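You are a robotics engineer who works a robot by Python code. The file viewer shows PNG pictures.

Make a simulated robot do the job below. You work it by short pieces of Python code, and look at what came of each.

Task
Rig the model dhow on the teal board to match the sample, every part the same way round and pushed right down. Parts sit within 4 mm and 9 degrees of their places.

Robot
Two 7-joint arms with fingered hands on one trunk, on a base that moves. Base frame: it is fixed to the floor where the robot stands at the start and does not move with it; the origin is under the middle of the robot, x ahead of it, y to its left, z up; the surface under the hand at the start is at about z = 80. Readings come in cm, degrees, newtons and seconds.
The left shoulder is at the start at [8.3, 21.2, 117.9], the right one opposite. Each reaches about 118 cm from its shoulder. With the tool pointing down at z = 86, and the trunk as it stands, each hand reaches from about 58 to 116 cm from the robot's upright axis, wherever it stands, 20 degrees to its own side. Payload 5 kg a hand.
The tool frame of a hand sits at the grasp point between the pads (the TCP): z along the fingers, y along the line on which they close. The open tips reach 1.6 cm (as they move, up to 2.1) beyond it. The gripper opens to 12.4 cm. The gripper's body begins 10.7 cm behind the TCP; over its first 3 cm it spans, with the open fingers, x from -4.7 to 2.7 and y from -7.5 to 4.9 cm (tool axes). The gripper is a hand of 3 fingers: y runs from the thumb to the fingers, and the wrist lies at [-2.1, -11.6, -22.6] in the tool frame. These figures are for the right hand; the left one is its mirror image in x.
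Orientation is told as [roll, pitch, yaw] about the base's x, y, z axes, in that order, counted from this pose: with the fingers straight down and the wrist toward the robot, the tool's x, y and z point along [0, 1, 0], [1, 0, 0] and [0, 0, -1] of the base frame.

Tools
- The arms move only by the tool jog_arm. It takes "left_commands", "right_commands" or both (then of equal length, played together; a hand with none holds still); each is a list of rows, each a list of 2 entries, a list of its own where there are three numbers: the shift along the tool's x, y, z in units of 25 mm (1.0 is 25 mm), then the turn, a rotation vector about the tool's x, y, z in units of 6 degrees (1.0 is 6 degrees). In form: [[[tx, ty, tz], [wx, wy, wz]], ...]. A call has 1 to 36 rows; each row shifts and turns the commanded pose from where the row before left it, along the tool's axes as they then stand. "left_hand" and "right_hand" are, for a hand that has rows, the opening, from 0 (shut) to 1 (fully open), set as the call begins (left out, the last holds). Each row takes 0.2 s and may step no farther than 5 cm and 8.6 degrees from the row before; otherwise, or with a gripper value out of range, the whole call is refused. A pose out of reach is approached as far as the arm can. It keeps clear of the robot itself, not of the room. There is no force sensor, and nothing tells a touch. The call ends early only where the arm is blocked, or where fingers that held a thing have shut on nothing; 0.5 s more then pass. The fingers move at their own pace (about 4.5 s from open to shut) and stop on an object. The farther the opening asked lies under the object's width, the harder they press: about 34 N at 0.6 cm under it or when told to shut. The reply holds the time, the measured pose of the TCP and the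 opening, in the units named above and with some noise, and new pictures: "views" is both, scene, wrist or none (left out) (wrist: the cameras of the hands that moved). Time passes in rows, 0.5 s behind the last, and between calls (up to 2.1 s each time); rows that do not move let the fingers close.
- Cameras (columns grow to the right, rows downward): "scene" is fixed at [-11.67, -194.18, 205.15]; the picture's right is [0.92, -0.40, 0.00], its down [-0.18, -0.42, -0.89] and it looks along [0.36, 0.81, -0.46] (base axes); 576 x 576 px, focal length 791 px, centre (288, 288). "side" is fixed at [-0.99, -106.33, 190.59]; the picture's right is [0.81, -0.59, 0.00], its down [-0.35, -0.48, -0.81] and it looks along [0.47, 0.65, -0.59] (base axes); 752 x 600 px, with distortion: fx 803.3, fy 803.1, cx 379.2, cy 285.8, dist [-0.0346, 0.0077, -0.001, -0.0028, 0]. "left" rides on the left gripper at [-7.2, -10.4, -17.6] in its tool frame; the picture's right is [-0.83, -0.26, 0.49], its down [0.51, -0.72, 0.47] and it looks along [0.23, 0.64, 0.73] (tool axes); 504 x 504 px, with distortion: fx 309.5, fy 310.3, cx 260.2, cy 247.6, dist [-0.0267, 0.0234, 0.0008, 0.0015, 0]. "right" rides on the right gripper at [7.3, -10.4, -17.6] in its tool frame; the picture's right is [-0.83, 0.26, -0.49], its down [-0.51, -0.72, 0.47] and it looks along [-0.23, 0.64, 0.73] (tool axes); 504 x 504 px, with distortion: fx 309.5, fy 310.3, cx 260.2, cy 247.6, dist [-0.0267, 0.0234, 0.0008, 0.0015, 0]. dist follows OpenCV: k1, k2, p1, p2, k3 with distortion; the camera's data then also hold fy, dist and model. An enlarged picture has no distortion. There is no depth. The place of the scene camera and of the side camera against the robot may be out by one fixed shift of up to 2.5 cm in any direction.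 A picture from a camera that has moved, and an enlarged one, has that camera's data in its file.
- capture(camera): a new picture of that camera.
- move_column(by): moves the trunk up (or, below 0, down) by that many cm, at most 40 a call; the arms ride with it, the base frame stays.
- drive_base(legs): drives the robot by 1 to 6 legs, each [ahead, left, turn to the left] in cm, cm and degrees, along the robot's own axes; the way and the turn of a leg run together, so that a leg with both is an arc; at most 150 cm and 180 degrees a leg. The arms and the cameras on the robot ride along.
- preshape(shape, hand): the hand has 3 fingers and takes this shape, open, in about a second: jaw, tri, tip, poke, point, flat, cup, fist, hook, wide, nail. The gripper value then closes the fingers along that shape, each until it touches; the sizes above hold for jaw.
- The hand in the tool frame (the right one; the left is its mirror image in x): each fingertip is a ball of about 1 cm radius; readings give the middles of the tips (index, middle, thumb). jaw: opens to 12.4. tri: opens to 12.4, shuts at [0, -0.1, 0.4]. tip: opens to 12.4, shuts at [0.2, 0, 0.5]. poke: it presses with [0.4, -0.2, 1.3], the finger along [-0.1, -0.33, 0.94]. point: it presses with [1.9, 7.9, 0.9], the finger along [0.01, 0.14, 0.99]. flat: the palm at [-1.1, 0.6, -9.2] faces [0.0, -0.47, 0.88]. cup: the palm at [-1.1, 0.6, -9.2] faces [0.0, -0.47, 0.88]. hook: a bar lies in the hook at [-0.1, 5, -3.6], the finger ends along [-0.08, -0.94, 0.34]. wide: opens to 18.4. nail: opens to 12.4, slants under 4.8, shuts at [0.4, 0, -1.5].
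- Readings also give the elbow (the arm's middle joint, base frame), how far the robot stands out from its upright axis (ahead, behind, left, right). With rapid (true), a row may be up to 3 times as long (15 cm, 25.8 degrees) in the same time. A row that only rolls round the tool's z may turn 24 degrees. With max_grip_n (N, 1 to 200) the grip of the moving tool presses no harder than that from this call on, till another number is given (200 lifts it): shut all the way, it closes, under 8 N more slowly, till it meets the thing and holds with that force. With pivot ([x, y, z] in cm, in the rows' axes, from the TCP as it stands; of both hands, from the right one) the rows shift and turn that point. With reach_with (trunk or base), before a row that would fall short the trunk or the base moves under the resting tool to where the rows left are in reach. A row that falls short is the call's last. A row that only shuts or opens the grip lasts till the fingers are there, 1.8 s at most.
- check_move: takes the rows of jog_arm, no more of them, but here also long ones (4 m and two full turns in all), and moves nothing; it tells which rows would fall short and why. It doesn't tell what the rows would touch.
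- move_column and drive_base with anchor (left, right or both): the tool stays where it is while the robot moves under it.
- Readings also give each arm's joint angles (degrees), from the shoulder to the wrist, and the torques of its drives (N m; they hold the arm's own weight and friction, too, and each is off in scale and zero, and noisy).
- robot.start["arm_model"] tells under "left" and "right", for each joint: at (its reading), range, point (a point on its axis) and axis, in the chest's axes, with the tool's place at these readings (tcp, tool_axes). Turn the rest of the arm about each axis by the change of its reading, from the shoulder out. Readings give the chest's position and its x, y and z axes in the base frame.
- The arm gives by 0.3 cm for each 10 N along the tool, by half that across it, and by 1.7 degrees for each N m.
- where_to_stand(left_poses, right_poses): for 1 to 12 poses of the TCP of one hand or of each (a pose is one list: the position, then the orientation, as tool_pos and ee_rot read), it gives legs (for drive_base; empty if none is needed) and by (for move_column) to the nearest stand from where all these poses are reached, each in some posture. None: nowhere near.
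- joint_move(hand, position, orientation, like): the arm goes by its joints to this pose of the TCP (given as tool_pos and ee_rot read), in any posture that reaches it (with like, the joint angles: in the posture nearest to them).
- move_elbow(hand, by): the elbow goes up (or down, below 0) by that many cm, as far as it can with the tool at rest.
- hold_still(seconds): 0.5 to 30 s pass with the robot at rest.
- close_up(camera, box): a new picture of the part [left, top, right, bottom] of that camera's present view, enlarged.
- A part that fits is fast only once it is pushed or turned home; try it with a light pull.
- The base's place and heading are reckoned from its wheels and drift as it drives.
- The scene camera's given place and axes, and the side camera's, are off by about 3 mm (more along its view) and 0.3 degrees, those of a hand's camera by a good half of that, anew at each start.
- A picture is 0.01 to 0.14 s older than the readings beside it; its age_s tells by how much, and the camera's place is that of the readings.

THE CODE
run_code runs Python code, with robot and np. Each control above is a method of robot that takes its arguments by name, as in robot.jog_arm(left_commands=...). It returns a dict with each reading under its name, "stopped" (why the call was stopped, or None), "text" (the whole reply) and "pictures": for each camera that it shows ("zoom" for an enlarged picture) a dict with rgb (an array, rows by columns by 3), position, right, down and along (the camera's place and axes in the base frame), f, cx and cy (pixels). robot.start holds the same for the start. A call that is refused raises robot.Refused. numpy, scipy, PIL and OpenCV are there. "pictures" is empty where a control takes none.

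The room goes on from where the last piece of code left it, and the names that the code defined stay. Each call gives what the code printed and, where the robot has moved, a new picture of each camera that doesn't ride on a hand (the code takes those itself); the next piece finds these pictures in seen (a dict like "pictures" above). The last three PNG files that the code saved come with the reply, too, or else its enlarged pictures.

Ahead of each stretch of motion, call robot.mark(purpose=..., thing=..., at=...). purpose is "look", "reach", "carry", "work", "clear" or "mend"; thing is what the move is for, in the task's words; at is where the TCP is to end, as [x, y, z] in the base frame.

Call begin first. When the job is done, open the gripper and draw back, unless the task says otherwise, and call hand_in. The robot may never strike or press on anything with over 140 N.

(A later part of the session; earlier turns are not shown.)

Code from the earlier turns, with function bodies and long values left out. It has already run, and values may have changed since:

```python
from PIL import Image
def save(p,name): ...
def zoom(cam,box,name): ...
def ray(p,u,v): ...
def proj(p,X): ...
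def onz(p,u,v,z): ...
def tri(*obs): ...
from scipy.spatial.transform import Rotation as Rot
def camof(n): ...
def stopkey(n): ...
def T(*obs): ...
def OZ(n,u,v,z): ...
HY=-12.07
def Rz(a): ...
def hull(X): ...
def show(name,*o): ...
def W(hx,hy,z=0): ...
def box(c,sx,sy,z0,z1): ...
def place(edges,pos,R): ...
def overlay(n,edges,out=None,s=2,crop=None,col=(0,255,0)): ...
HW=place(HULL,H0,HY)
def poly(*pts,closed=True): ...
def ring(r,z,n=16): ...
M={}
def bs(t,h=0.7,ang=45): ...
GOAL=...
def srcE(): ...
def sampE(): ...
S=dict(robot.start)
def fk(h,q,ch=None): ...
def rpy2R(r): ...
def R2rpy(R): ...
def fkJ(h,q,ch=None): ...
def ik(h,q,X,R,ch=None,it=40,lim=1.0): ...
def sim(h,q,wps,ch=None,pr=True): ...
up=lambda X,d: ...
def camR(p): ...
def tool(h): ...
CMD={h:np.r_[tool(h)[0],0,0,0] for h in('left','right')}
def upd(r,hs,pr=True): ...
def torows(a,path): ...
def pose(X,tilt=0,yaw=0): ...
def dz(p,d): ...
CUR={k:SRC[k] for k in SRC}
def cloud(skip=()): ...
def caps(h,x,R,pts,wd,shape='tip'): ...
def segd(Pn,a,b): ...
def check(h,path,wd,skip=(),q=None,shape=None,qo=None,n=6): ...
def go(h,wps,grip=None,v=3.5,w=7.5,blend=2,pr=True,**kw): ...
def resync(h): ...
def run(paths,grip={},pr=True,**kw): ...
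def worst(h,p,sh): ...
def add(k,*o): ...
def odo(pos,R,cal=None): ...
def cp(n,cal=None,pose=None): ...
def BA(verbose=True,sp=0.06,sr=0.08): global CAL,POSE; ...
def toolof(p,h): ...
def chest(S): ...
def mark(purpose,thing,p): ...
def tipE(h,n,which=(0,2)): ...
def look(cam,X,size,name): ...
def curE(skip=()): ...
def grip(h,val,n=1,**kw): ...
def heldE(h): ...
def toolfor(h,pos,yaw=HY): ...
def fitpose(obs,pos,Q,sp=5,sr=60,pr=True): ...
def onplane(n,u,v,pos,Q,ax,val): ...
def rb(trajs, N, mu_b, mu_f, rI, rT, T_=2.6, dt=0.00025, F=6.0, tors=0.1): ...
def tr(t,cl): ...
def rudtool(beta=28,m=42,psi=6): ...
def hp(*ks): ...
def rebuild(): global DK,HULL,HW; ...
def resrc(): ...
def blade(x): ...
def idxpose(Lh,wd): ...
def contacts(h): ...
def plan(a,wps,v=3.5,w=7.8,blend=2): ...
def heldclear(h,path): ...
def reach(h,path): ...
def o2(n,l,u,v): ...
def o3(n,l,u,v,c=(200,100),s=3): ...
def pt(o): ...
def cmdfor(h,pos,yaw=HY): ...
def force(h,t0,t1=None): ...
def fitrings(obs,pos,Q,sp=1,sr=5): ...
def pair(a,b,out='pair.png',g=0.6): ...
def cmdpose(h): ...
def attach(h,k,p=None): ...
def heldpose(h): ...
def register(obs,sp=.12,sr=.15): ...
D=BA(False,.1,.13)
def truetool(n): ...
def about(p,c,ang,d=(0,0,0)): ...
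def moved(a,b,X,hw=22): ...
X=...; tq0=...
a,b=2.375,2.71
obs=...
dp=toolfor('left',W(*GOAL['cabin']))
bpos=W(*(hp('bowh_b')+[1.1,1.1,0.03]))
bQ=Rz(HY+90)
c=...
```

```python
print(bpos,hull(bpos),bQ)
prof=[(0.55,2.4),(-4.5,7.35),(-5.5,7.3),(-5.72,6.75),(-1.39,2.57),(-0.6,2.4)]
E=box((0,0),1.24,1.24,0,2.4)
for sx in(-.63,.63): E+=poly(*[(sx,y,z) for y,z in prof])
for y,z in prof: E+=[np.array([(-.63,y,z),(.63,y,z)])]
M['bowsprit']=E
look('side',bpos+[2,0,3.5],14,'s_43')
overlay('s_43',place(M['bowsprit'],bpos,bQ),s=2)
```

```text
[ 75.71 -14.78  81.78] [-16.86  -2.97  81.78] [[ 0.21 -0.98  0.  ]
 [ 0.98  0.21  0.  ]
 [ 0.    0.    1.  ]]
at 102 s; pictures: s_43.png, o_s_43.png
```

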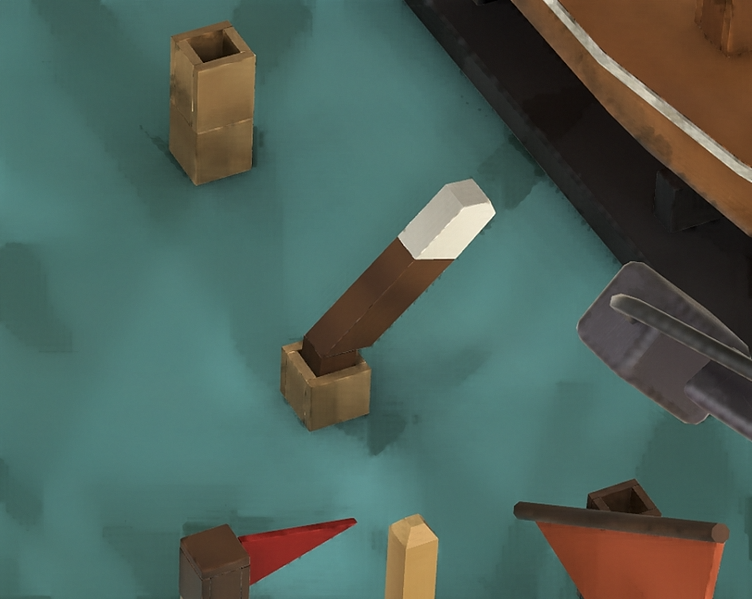

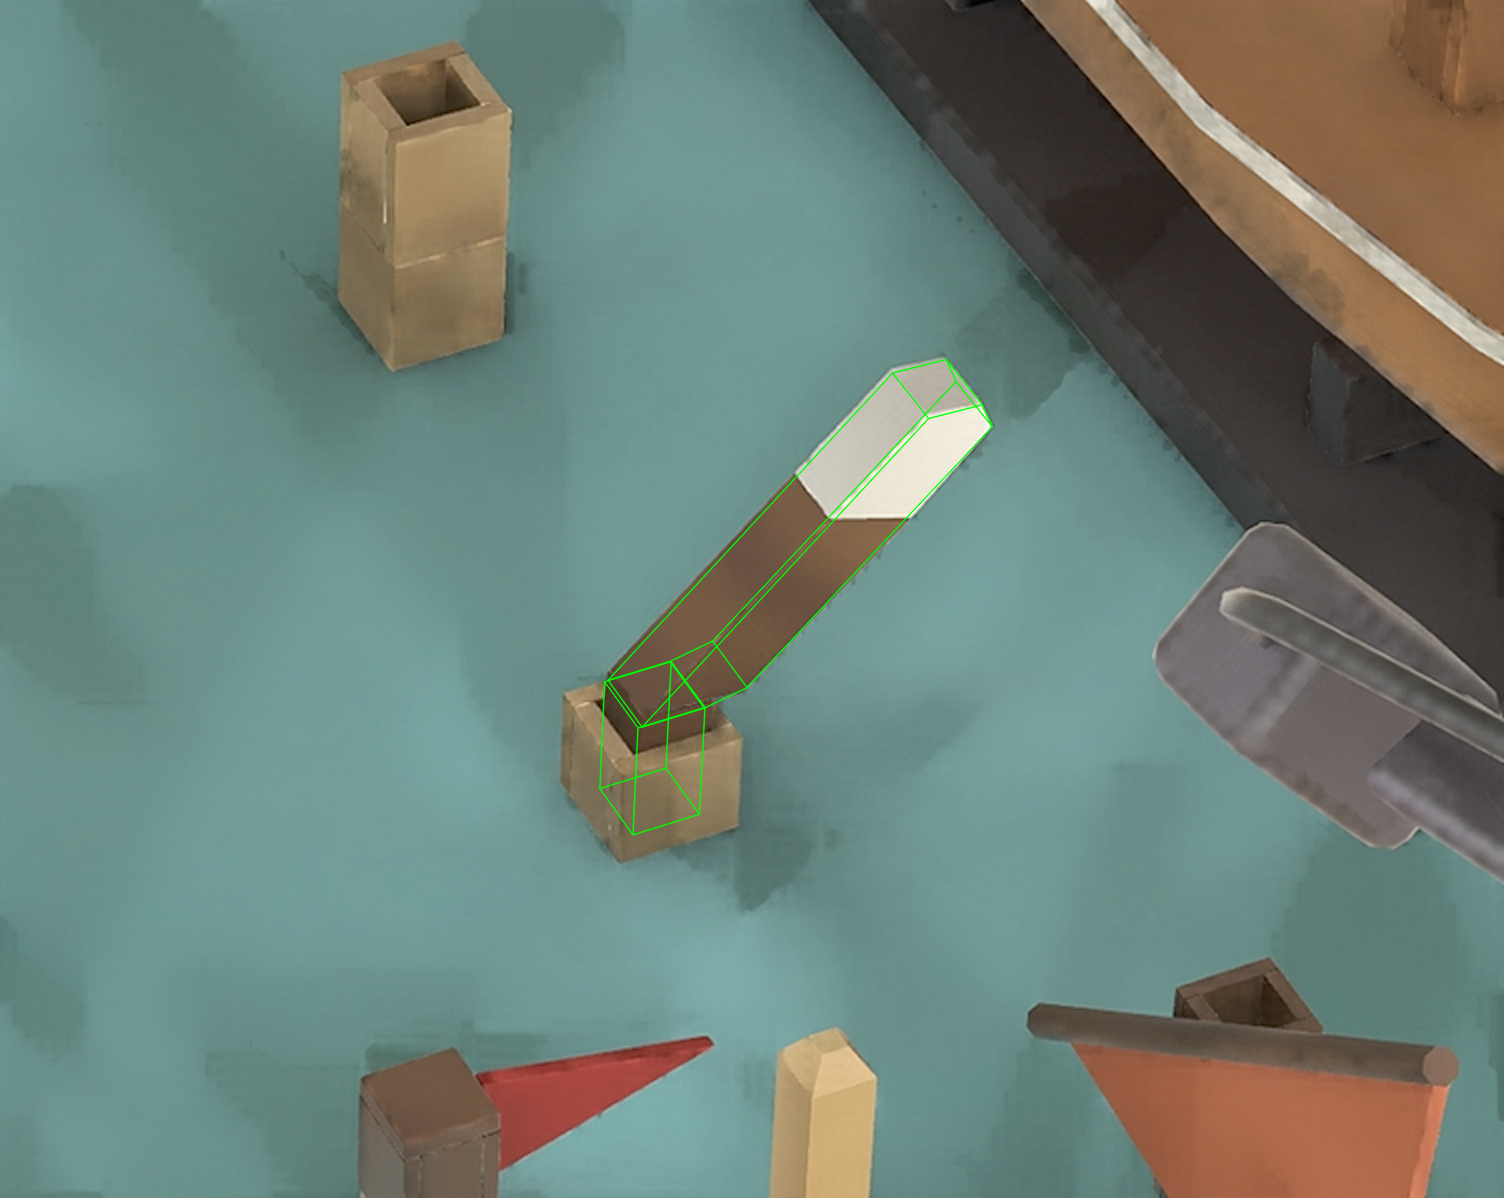

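```python
CUR['bowsprit']=(bpos,bQ)
M['rholder']=box((0,0),2,2,0,5.3); CUR['rholder']=(W(-14.9,10.0,81.8),HY)
Rg=rpy2R([0,0,78])
bg=pose(bpos+bQ@[0,-1.5,3.85]-Rg@[-.12,-.12,0],0,78)
print(bg,hull(bg[:3]))
a=dp.copy()
mid=pose(W(-9,6,98),0,40)
path=plan(a,[(dz(a,5),2.2),mid,dz(bg,8),(dz(bg,3),2)])
q=check('left',path,5,skip=['cabin'])
path2=plan(dz(bg,3),[bg],v=1); q2=check('left',path2,4,q=q)
CMD0=CMD['left'].copy(); reach('left',path)
bd=pose(W(*GOAL['bowsprit'])+Rz(HY)@[0,-1.5,3.85],0,-12)
path3=plan(bg,[dz(bg,5),pose(W(-11,-8,100),0,40),dz(bd,5),dz(bd,0)]); check('left',path3,1.3,skip=['bowsprit'],q=q2)
```

```text
[ 77.08 -14.95  85.63   0.     0.    78.  ] [-15.48  -2.85  85.63]
rows 19 ikerr 0.02 q [ 121   28  -98   94   67 -112  141] elb [ 52.  13. 117.] [('hull', (0.5, 'idx', 0)), ('bowsprit', (2.2, 'thumb', 18)), ('rudder', (4.3, 'mid', 0)), ('table', (5.1, 'idx', 18)), ('barrel', (5.5, 'idx', 8)), ('pennant', (6.4, 'thumb', 18))]
rows 5 ikerr 0.01 q [ 119   28  -99   94   65 -110  142] elb [ 52.  13. 116.] [('bowsprit', (1.3, 'thumb', 2)), ('table', (2.1, 'idx', 4)), ('red', (5.6, 'thumb1', 4)), ('pennant', (5.8, 'thumb', 4)), ('rholder', (6.2, 'mid', 4)), ('hull', (8.9, 'idx0', 4))]
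every row is in reach
rows 17 ikerr 0.01 q [124  28 -95  84  64 -61  52] elb [ 52.  12. 119.] [('hull', (0.2, 'thumb', 16)), ('table', (3.0, 'idx', 0)), ('rholder', (6.6, 'mid', 0)), ('pennant', (6.9, 'thumb1', 0)), ('red', (7.0, 'thumb1', 0)), ('mizzen', (9.8, 'wrist', 0))]
at 102 s; pictures: scene, side
```

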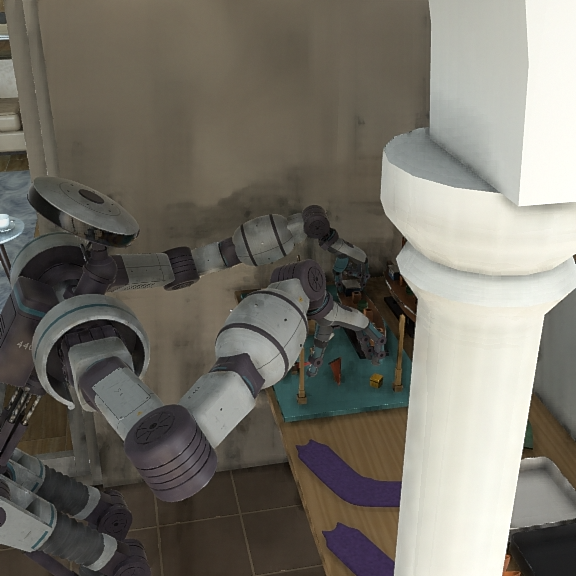

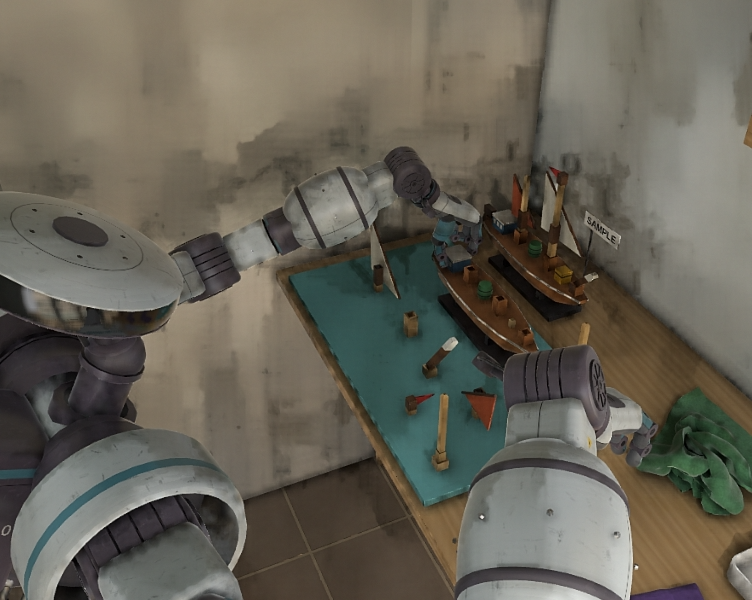

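```python
mark('clear','cabin',dz(dp,5))
run({'left':np.array([dp,dp])},{'left':6.4/12})
assert S['left_width']>5.5
mark('reach','bowsprit',bg)
go('left',[(dz(dp,5),2.2),mid,dz(bg,8),(dz(bg,2.5),2)])
look('left',bg[:3],14,'l_44'); look('side',bg[:3],16,'s_44')
overlay('l_44',place(M['bowsprit'],bpos,bQ)+tipE('left','l_44'),s=2)
look('side',W(0,15,91),24,'s_44b')
```

```text
left stopped None t 102.7 cmd [ 96.92   2.79  91.68  -0.23   0.5  -11.46] 
  cam-tool [96.92  2.67 91.61] [ -0.16   0.29 -11.4 ] read [96.88, 3.03, 91.56] [-0.2, 0.3, -11.8] 
  w 4.28 tips [[-0.12, 3.0, 0.53], [1.17, -0.23, -7.09], [-0.04, -3.39, 0.26]] 
  q [93.9, 34.5, -41.4, 69.4, 51.2, -73.0, 7.8] tq [44.28, 8.81, 14.74, 8.24, 0.09, 1.21, -0.36] elbow [45.21, 18.73, 101.57] hy 23.4 chest [5.93, -27.14, 119.13]
Traceback (most recent call last):
  File "code82", line 3, in <module>
    assert S['left_width']>5.5
           ^^^^^^^^^^^^^^^^^^^
AssertionError
at 103 s; pictures: scene, side
```

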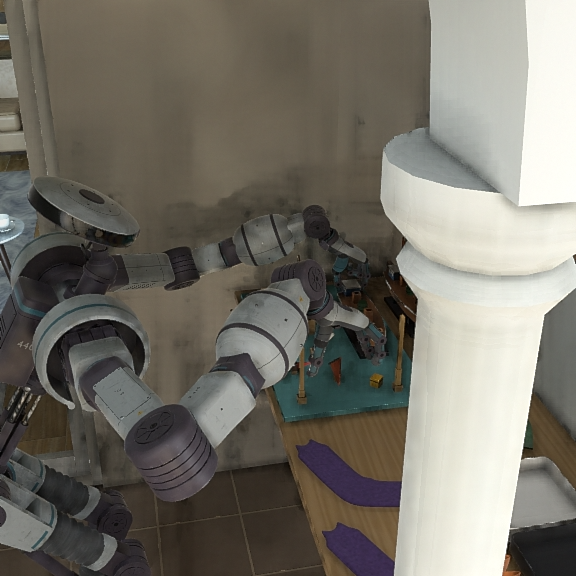

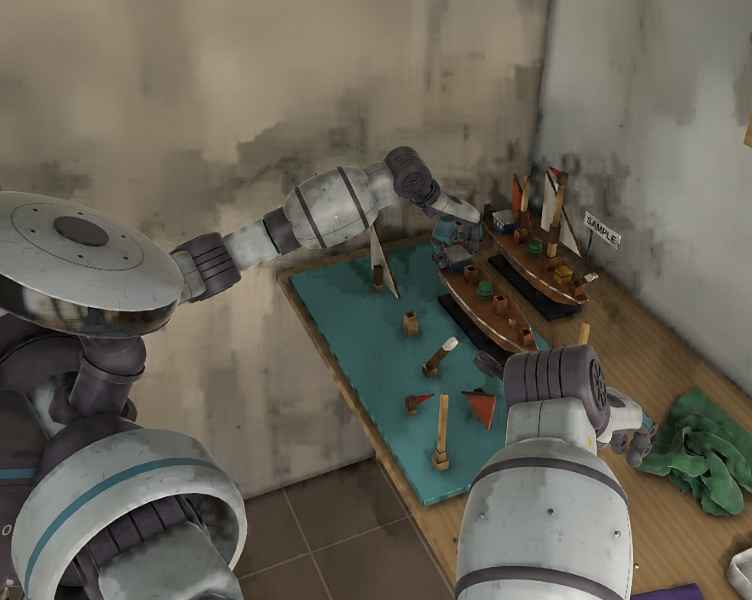

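```python
r=robot.capture(camera='left'); print(r['text'][:600]); print([k for k in r])
look('left',dp[:3],14,'l_43')
```

```text
taken
['stopped', 'text', 'taken', 'pictures']
at 103 s; pictures: l_43.png
```

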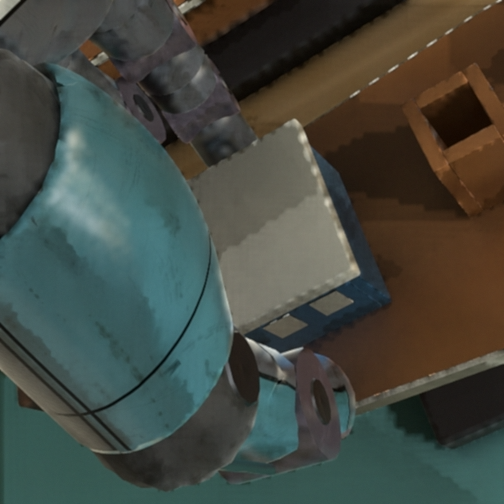

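```python
mark('reach','bowsprit',bg)
path=np.vstack([[dp,dp],plan(dp,[(dz(dp,5),1.8),mid,dz(bg,8),(dz(bg,2.5),2)])])
run({'left':path})
look('left',bg[:3],14,'l_44'); look('side',bg[:3],16,'s_44')
overlay('l_44',place(M['bowsprit'],bpos,bQ)+tipE('left','l_44'),s=2)
look('side',W(0,15,91),24,'s_44b')
```

```text
left stopped None t 107.8 cmd [ 77.08 -14.95  88.13   0.     0.    78.  ] 
  cam-tool [ 77.11 -15.03  88.08] [ 0.07 -0.15 77.95] read [77.12, -14.58, 88.02] [0.1, 0.0, 77.9] 
  w 6.57 tips [[0.02, 4.32, 0.48], [1.26, -0.38, -5.69], [-0.01, -4.38, 0.33]] 
  q [127.6, 26.7, -107.4, 94.0, 73.2, -105.5, 143.8] tq [43.1, 1.12, 17.33, -3.27, -0.72, -0.81, -0.11] elbow [51.92, 12.37, 121.77] hy 18.6 chest [5.93, -27.26, 118.98]
at 108 s; pictures: scene, side, s_44.png, o_l_44.png, s_44b.png
```

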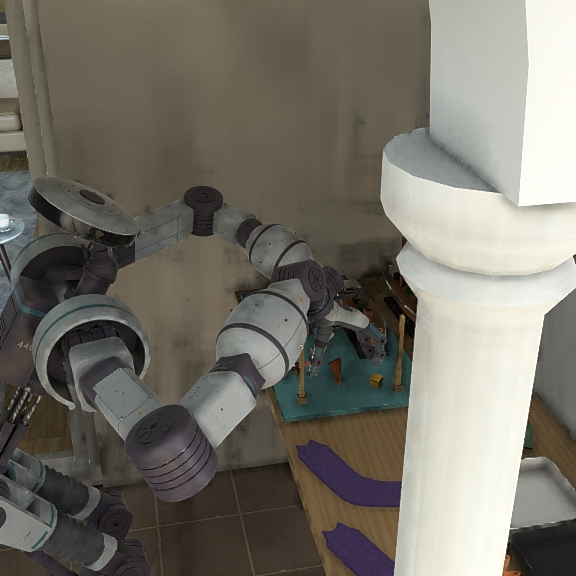

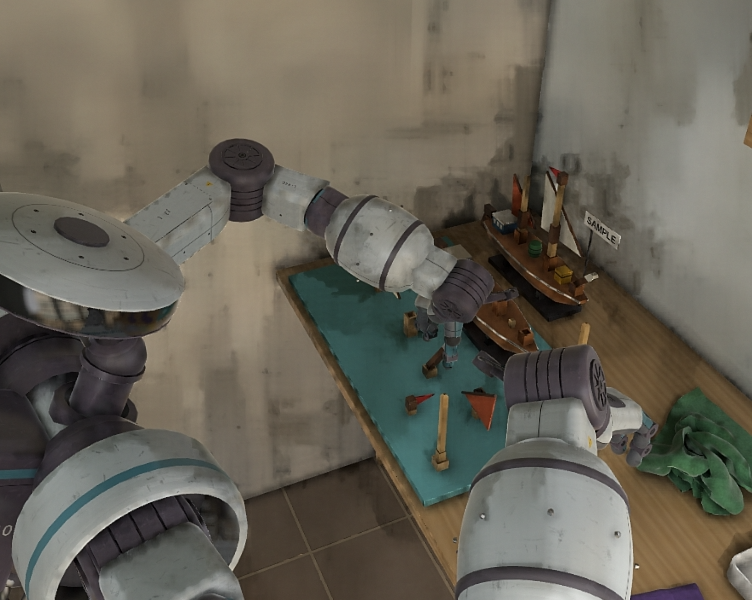

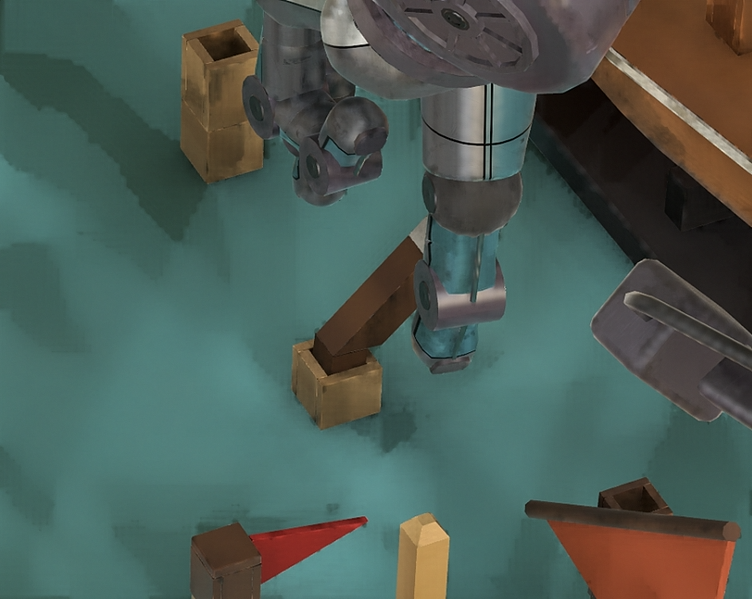

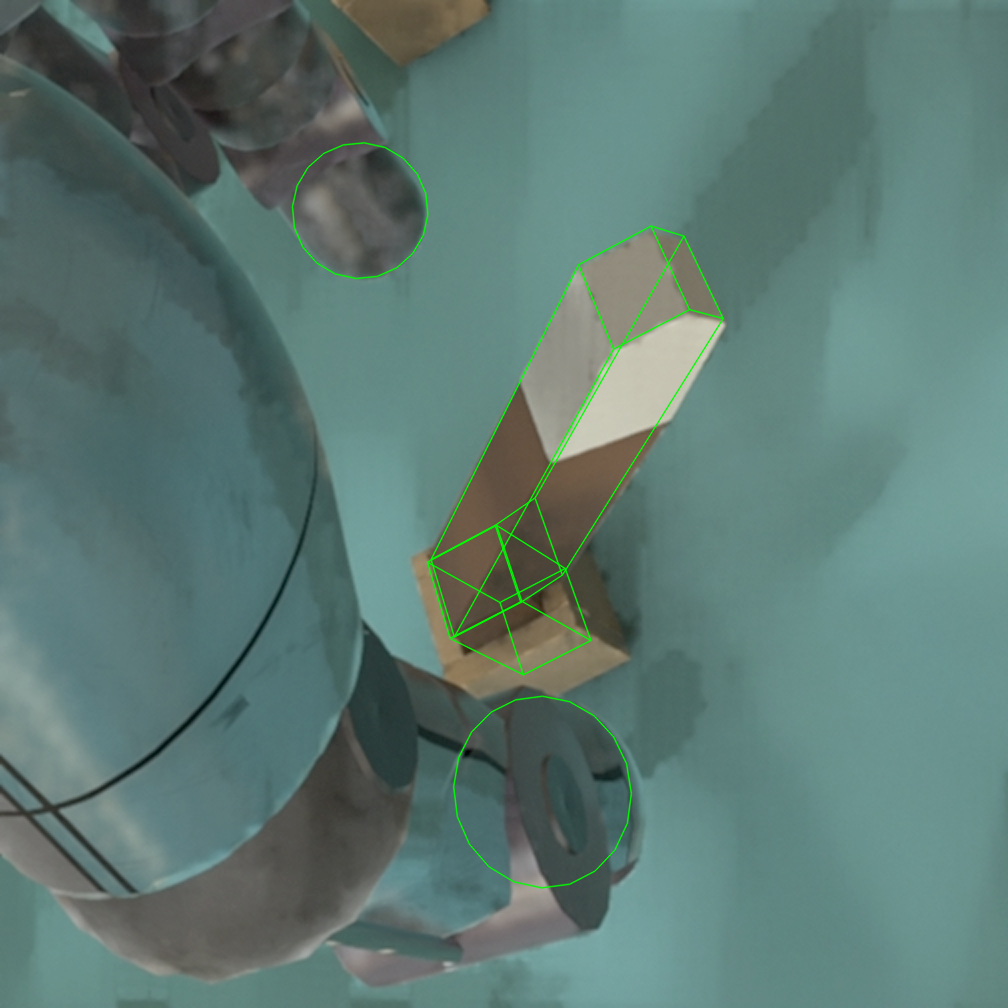

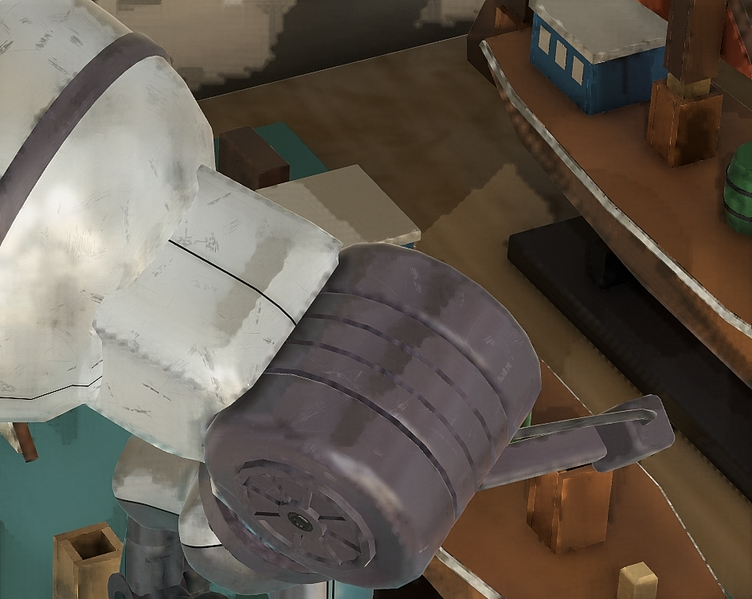

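```python
go('left',[bg],grip=2.6/12,v=0.8,pr=False)
grip('left',0,max_grip_n=10,pr=False)
if S['left_width']>1.5: grip('left',0,pr=False)
print(S['left_width'],S['left_fingertips'],S['left_joint angles'])
look('left',bg[:3],12,'l_45'); look('side',bg[:3],14,'s_45')
overlay('l_45',place(M['bowsprit'],bpos,bQ)+tipE('left','l_45'),s=2)
```

```text
1.29 [[-0.37, 1.22, 0.44], [1.27, -0.47, -6.19], [-0.08, -1.44, 0.26]] [128.1, 25.6, -111.6, 93.4, 74.2, -101.8, 145.2]
at 111 s; pictures: scene, side, l_45.png, s_45.png, o_l_45.png
```

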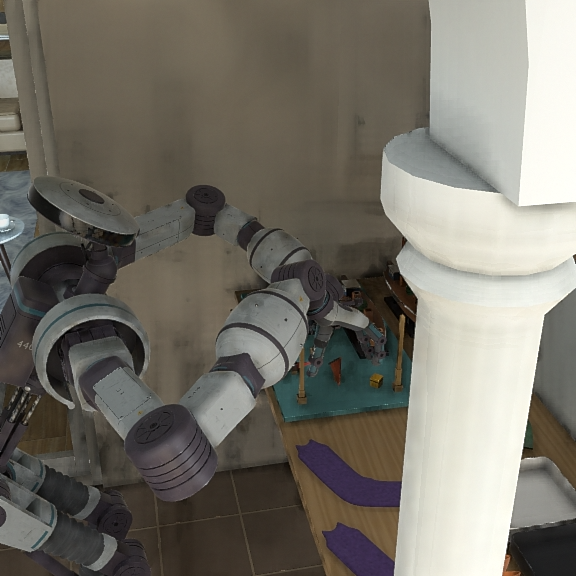

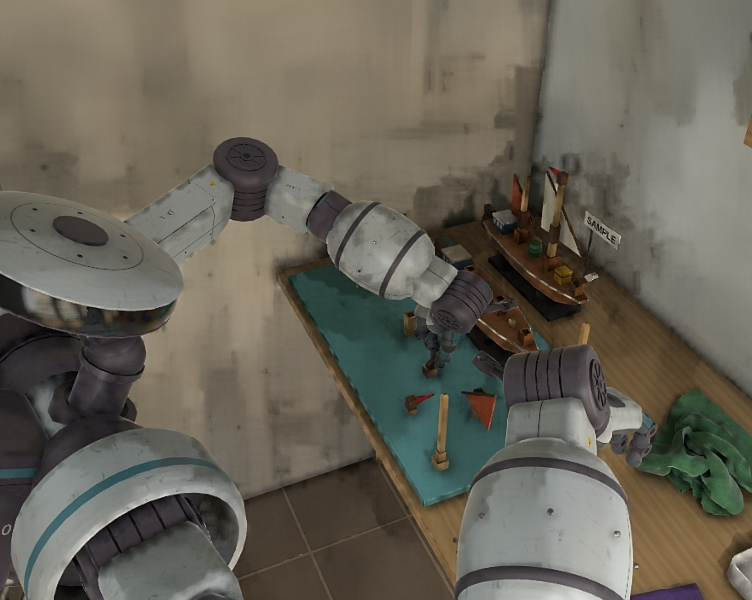

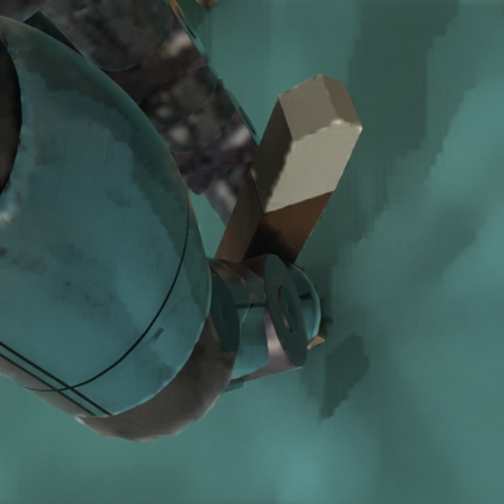

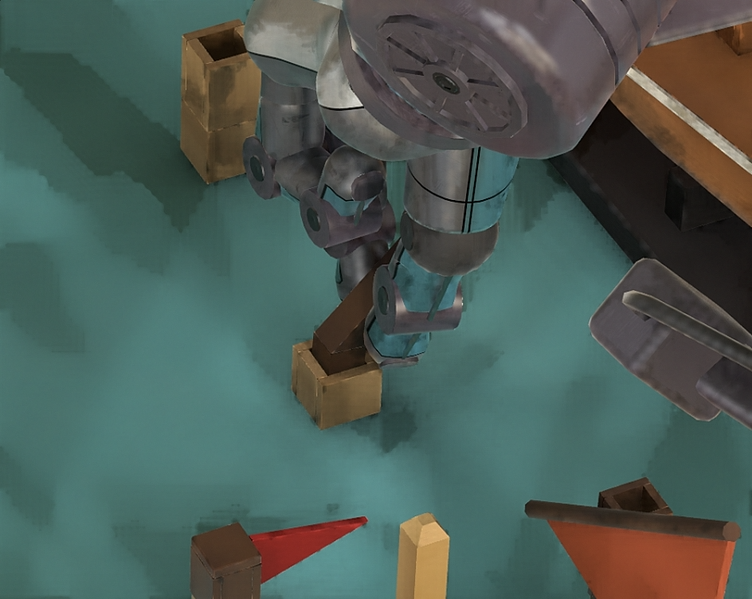

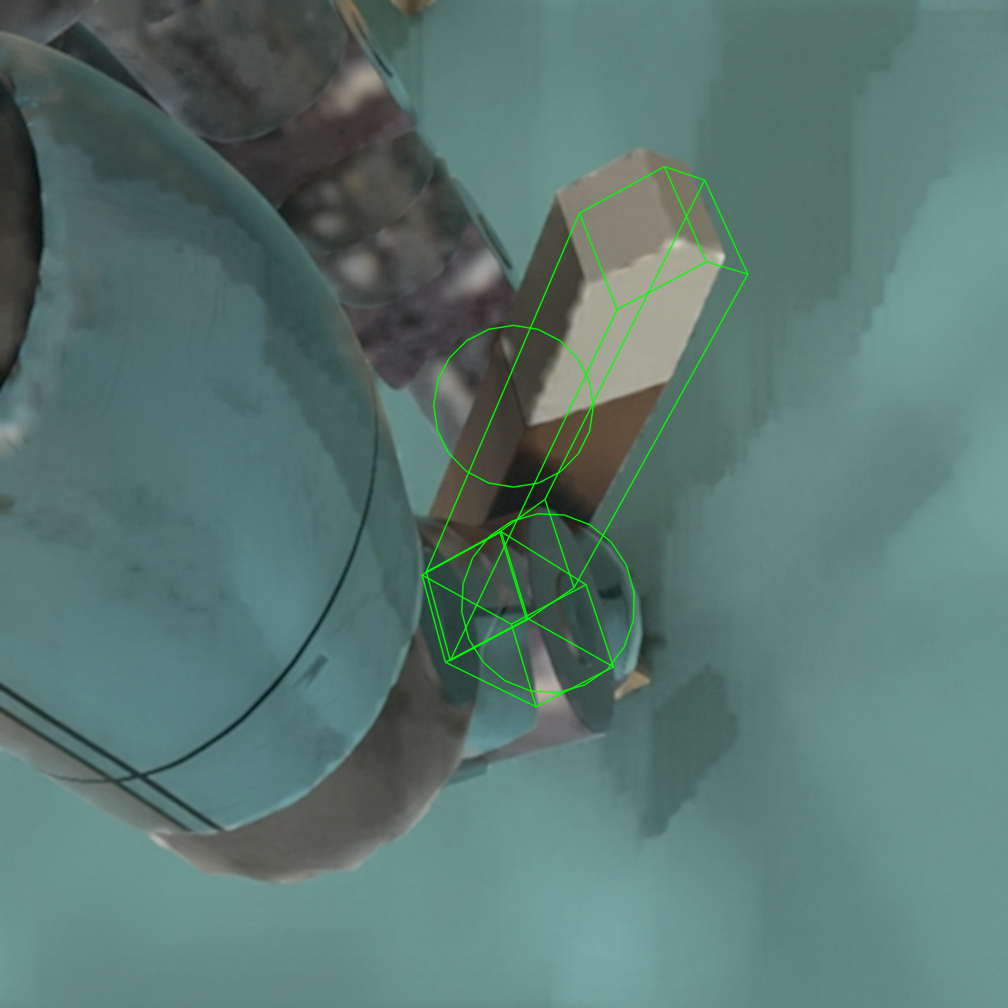

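```python
attach('left','bowsprit')
bd=toolfor('left',W(*GOAL['bowsprit'])); print(bd)
hov=dz(bd,2.5+1.0)
m=pose(W(-9,-7.5,99.5),0,30)
wps=[(dz(bg,3),0.9),dz(bg,6),m,dz(hov,2),(hov,1.2)]
path=plan(CMD['left'],wps); check('left',path,1.3,skip=['bowsprit']); heldclear('left',path)
mark('carry','bowsprit',bd)
run({'left':path})
X=W(0.07,-11,94.5)
look('left',X,13,'l_46'); look('side',X,14,'s_46')
for n in('l_46','s_46'): overlay(n,heldE('left')+HW,s=2)
```

```text
held [ 1.38 -0.12  3.85] at hull [-16.86  -2.97  81.78] tilt [-0.  0. 90.]
[ 90.63 -26.49  93.73   0.     0.   -12.  ]
rows 20 ikerr 0.01 q [ 132   27 -105   83   72  -56   53] elb [ 51.  12. 126.] [('table', (2.4, 'idx', 0)), ('hull', (3.5, 'idx', 19)), ('rholder', (6.3, 'mid', 0)), ('pennant', (6.6, 'thumb1', 0)), ('red', (6.7, 'thumb1', 0)), ('mizzen', (9.4, 'wrist', 0))]
held clear [('hull', (1.1, 19)), ('pennant', (7.7, 0)), ('main', (8.6, 18)), ('red', (9.4, 1))]
left stopped None t 115.6 cmd [ 90.63 -26.49  97.23   0.     0.   -12.  ] 
  cam-tool [ 90.72 -26.61  97.39] [  0.09  -0.07 -12.01] read [90.53, -26.37, 97.27] [0.2, 0.1, -12.3] 
  w 1.09 tips [[-0.37, 1.22, 0.44], [1.3, -0.37, -7.15], [-0.08, -1.44, 0.26]] 
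  q [131.8, 26.5, -104.3, 82.9, 71.5, -56.6, 53.3] tq [46.01, 0.98, 19.78, -6.55, -0.7, 1.04, -0.02] elbow [51.49, 11.88, 125.48] hy 18.0 chest [5.91, -27.23, 119.12]
at 116 s; pictures: scene, side, s_46.png, o_l_46.png, o_s_46.png
```

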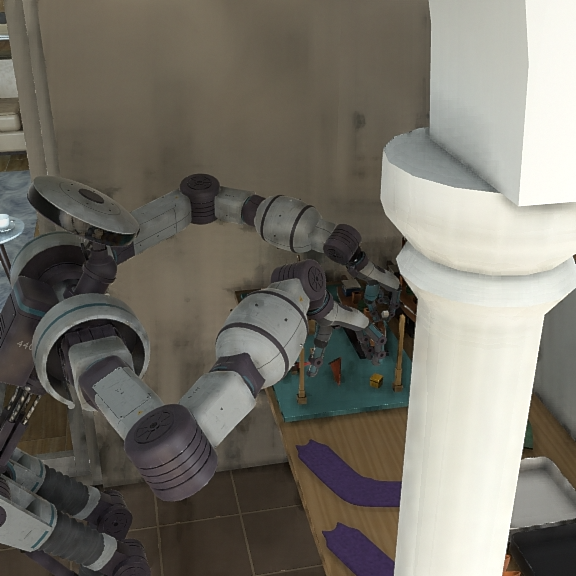

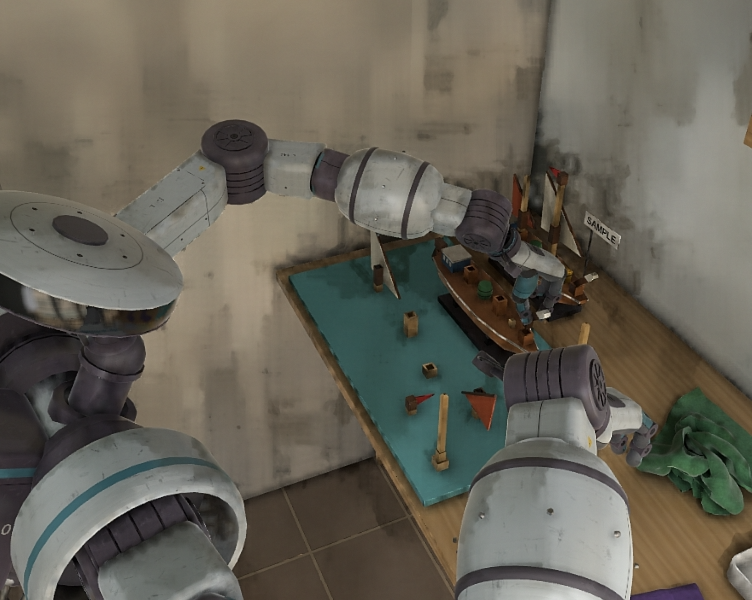

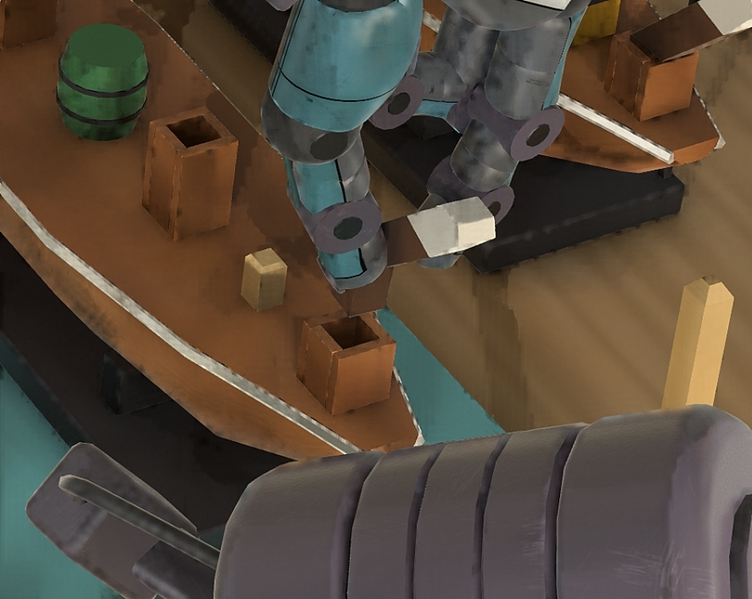

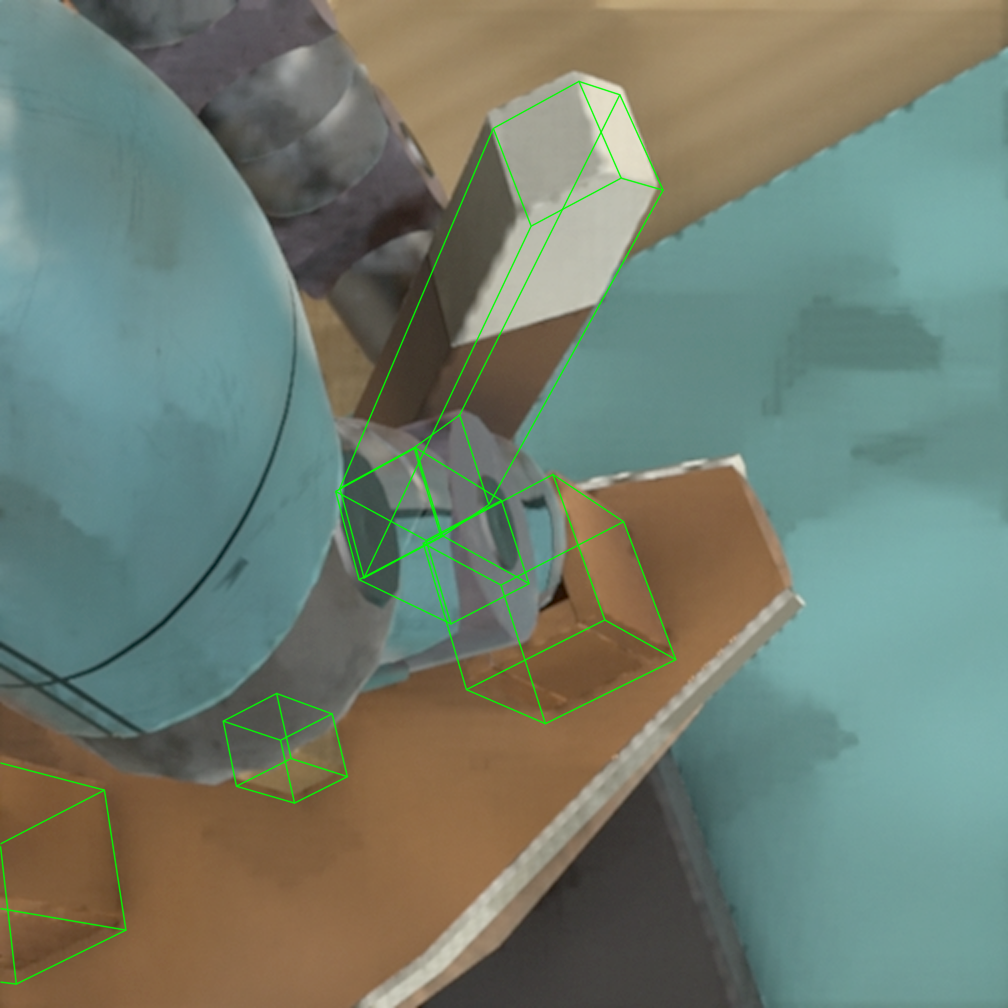

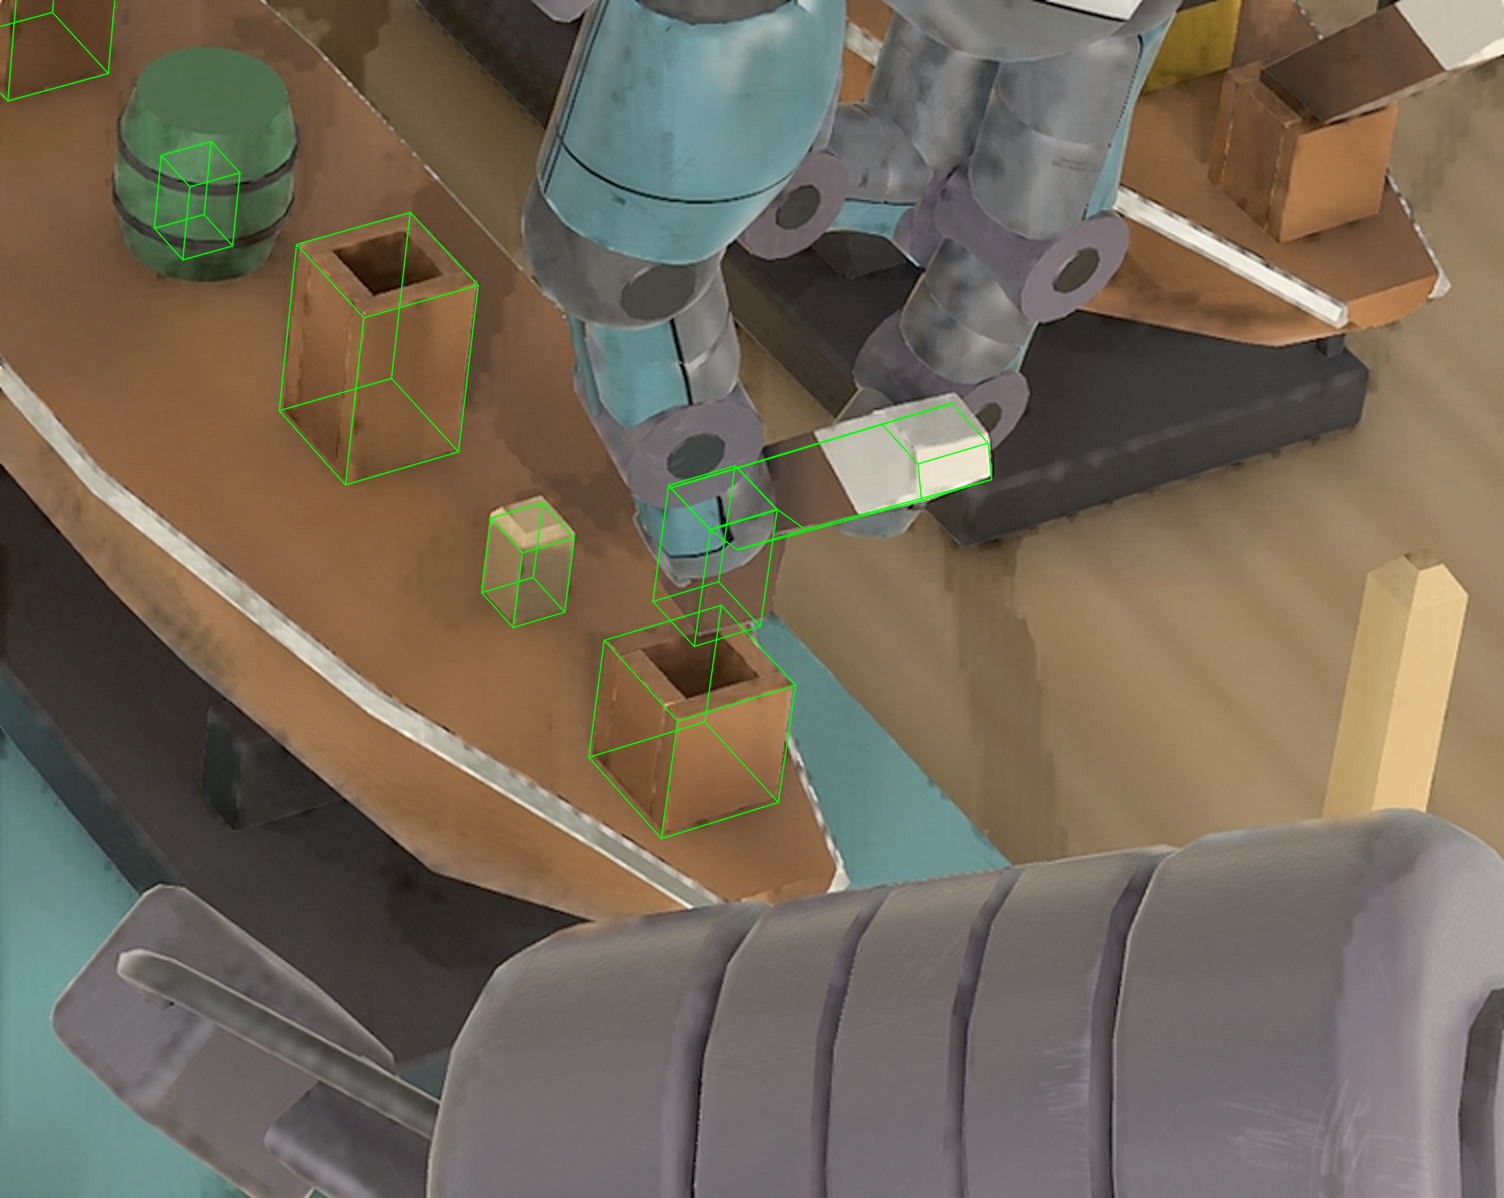

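```python
overlay('s_46',[],out='a.png',s=5,crop=(280,180,510,430))
look('scene',X,14,'c_46'); overlay('c_46',heldE('left')+HW,s=4,crop=(170,170,400,400))
tool('right'); print(proj(cp('r_now'),X))
look('right',X,14,'r_46'); overlay('r_46',heldE('left')+HW,s=2)
```

```text
[34.65 45.48]
at 116 s; pictures: o_c_46.png, r_46.png, o_r_46.png
```

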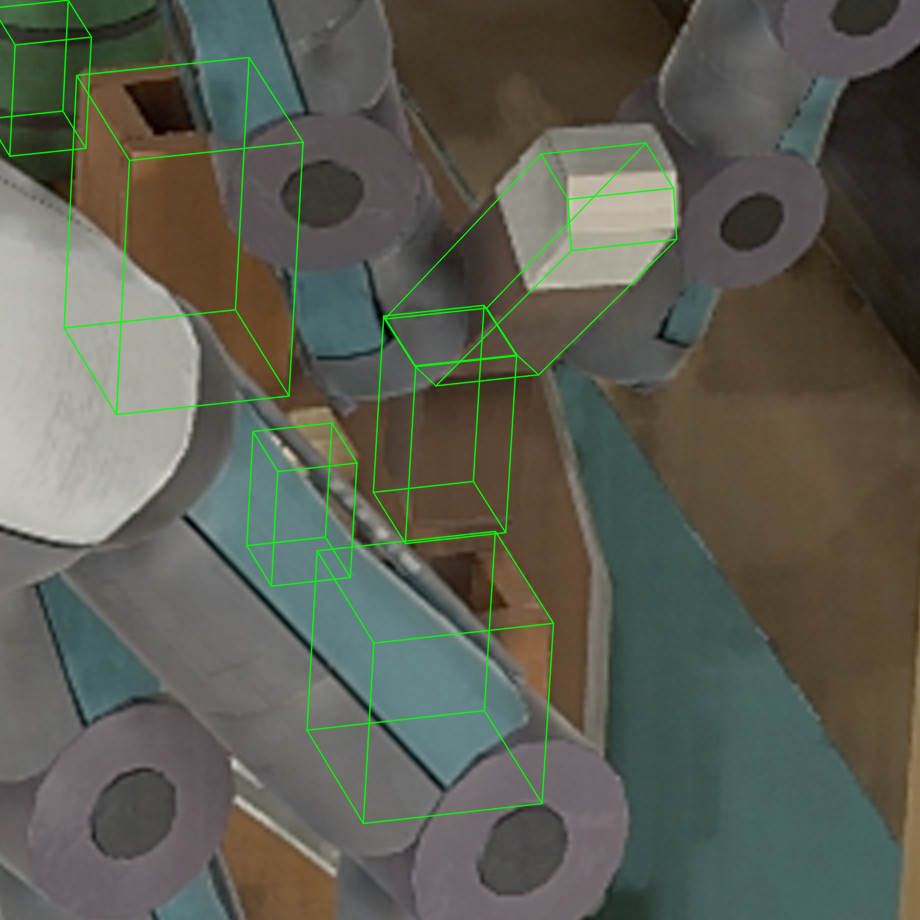

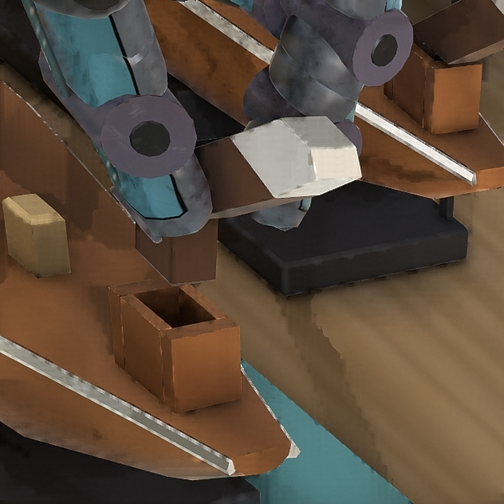

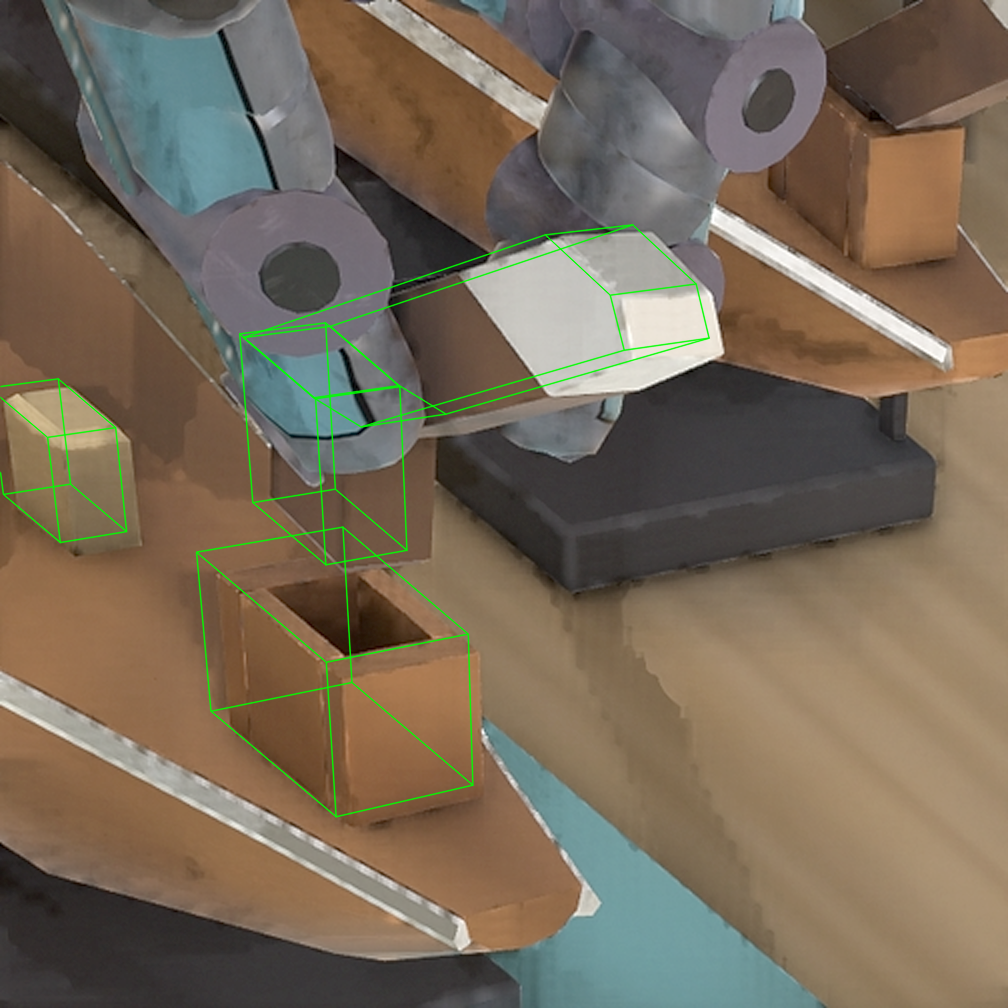

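```python
print({k:np.round(hull(D[k][0]),2) for k in D if k.startswith(('bw','peg','mn','mz'))})
bx,by=GOAL['bowsprit'][:2]; zt=92.36
def hole(c,z,a=1.33): return {k:W(c[0]+sx*a/2,c[1]+sy*a/2,z) for k,(sx,sy) in dict(ns=(-1,1),fs=(1,1),fb=(1,-1),nb=(-1,-1)).items()}
Hb=hole((bx,by),zt)
print({k:np.round((proj(cp('s_46'),v)+.5)*2-.5) for k,v in Hb.items()})
register([o2('r_46',Hb['ns'],268,588),o2('r_46',Hb['fs'],355,573),o2('r_46',Hb['fb'],435,637),o2('r_46',Hb['nb'],344,654)],.2,.3)
obs=[o2('l_46',(.63,-4.5,7.35),487,118),o2('l_46',(.63,-5.5,7.3),575,70),o2('l_46',(-.63,-4.5,7.35),524,208),o2('l_46',(-.63,-5.5,7.3),612,162),o2('l_46',(-.63,-5.72,6.75),658,180),o2('l_46',(-.63,-2.73,5.8),453,346),o2('l_46',(-.63,-4.24,5.33),597,304),
o2('s_46',(-.62,-.62,0),702,634),o2('s_46',(.62,-.62,0),772,617),o2('s_46',(-.63,-2.73,5.8),815,432),o2('s_46',(-.63,-4.24,5.33),860,512),o2('s_46',(.63,-5.72,6.75),992,475),o2('s_46',(.63,-4.5,7.35),955,393),
o2('r_46',(-.62,-.62,0),345,569),o2('r_46',(.62,-.62,0),432,557),o2('r_46',(-.62,.62,0),270,500),o2('r_46',(-.63,-2.73,5.8),460,273),o2('r_46',(-.63,-4.24,5.33),549,395),o2('r_46',(.63,-5.72,6.75),723,352),o2('r_46',(.63,-4.5,7.35),643,232)]
p1,Q1=fitpose(obs,*heldpose('left'),sp=.5,sr=4)
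print(hull(p1),Rot.from_matrix(Rz(-HY)@Q1).as_euler('xyz',degrees=True))
Image.open('a.png').save('a2.png')
```

```text
{'mz_fs': array([ 1.11, 12.89, 93.24]), 'mz_fb': array([ 1.11, 10.93, 93.14]), 'mz_nb': array([-0.97, 11.08, 93.06]), 'mz_ns': array([-1.  , 13.01, 93.18]), 'mn_fs': array([ 1.2 ,  1.13, 93.5 ]), 'mn_fb': array([ 1.16, -1.  , 93.47]), 'mn_ns': array([-1.  ,  1.14, 93.49]), 'mn_nb': array([-1.04, -0.9 , 93.37]), 'bw_fs': array([ 1.23, -8.83, 92.3 ]), 'bw_fb': array([  1.14, -11.02,  92.38]), 'bw_nb': array([ -1.08, -10.98,  92.36]), 'bw_ns': array([-1.01, -8.86, 92.38]), 'peg1': array([ 0.04,  6.09, 91.75]), 'peg2': array([ 0.04, -4.94, 91.79]), 'mni_fs': array([ 0.76,  0.71, 93.51]), 'mni_fb': array([ 0.76, -0.59, 93.47]), 'mni_nb': array([-0.58, -0.57, 93.48]), 'mni_ns': array([-0.61,  0.71, 93.53])}
{'ns': array([642., 649.]), 'fs': array([712., 628.]), 'fb': array([757., 676.]), 'nb': array([686., 697.])}
reg [ 0.    0.05  0.03  0.13 -0.06  0.1 ] [0.6 0.4 2.  1. ]
shift [ 0.12 -0.01  0.18] turn [ 0.39 -0.47 -0.37] sd [0.05 0.04 0.03 0.23 0.55 0.74] px [1.2 0.2 3.6 3.8 0.5 4.1 4.3 1.  2.9 2.  1.4 2.1 1.8 1.5 1.8 4.7 3.  4.1
 3.3 6. ]
[ 0.18 -9.91 93.56] [ 0.48 -0.38 -0.38]
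at 116 s; pictures: a2.png
```

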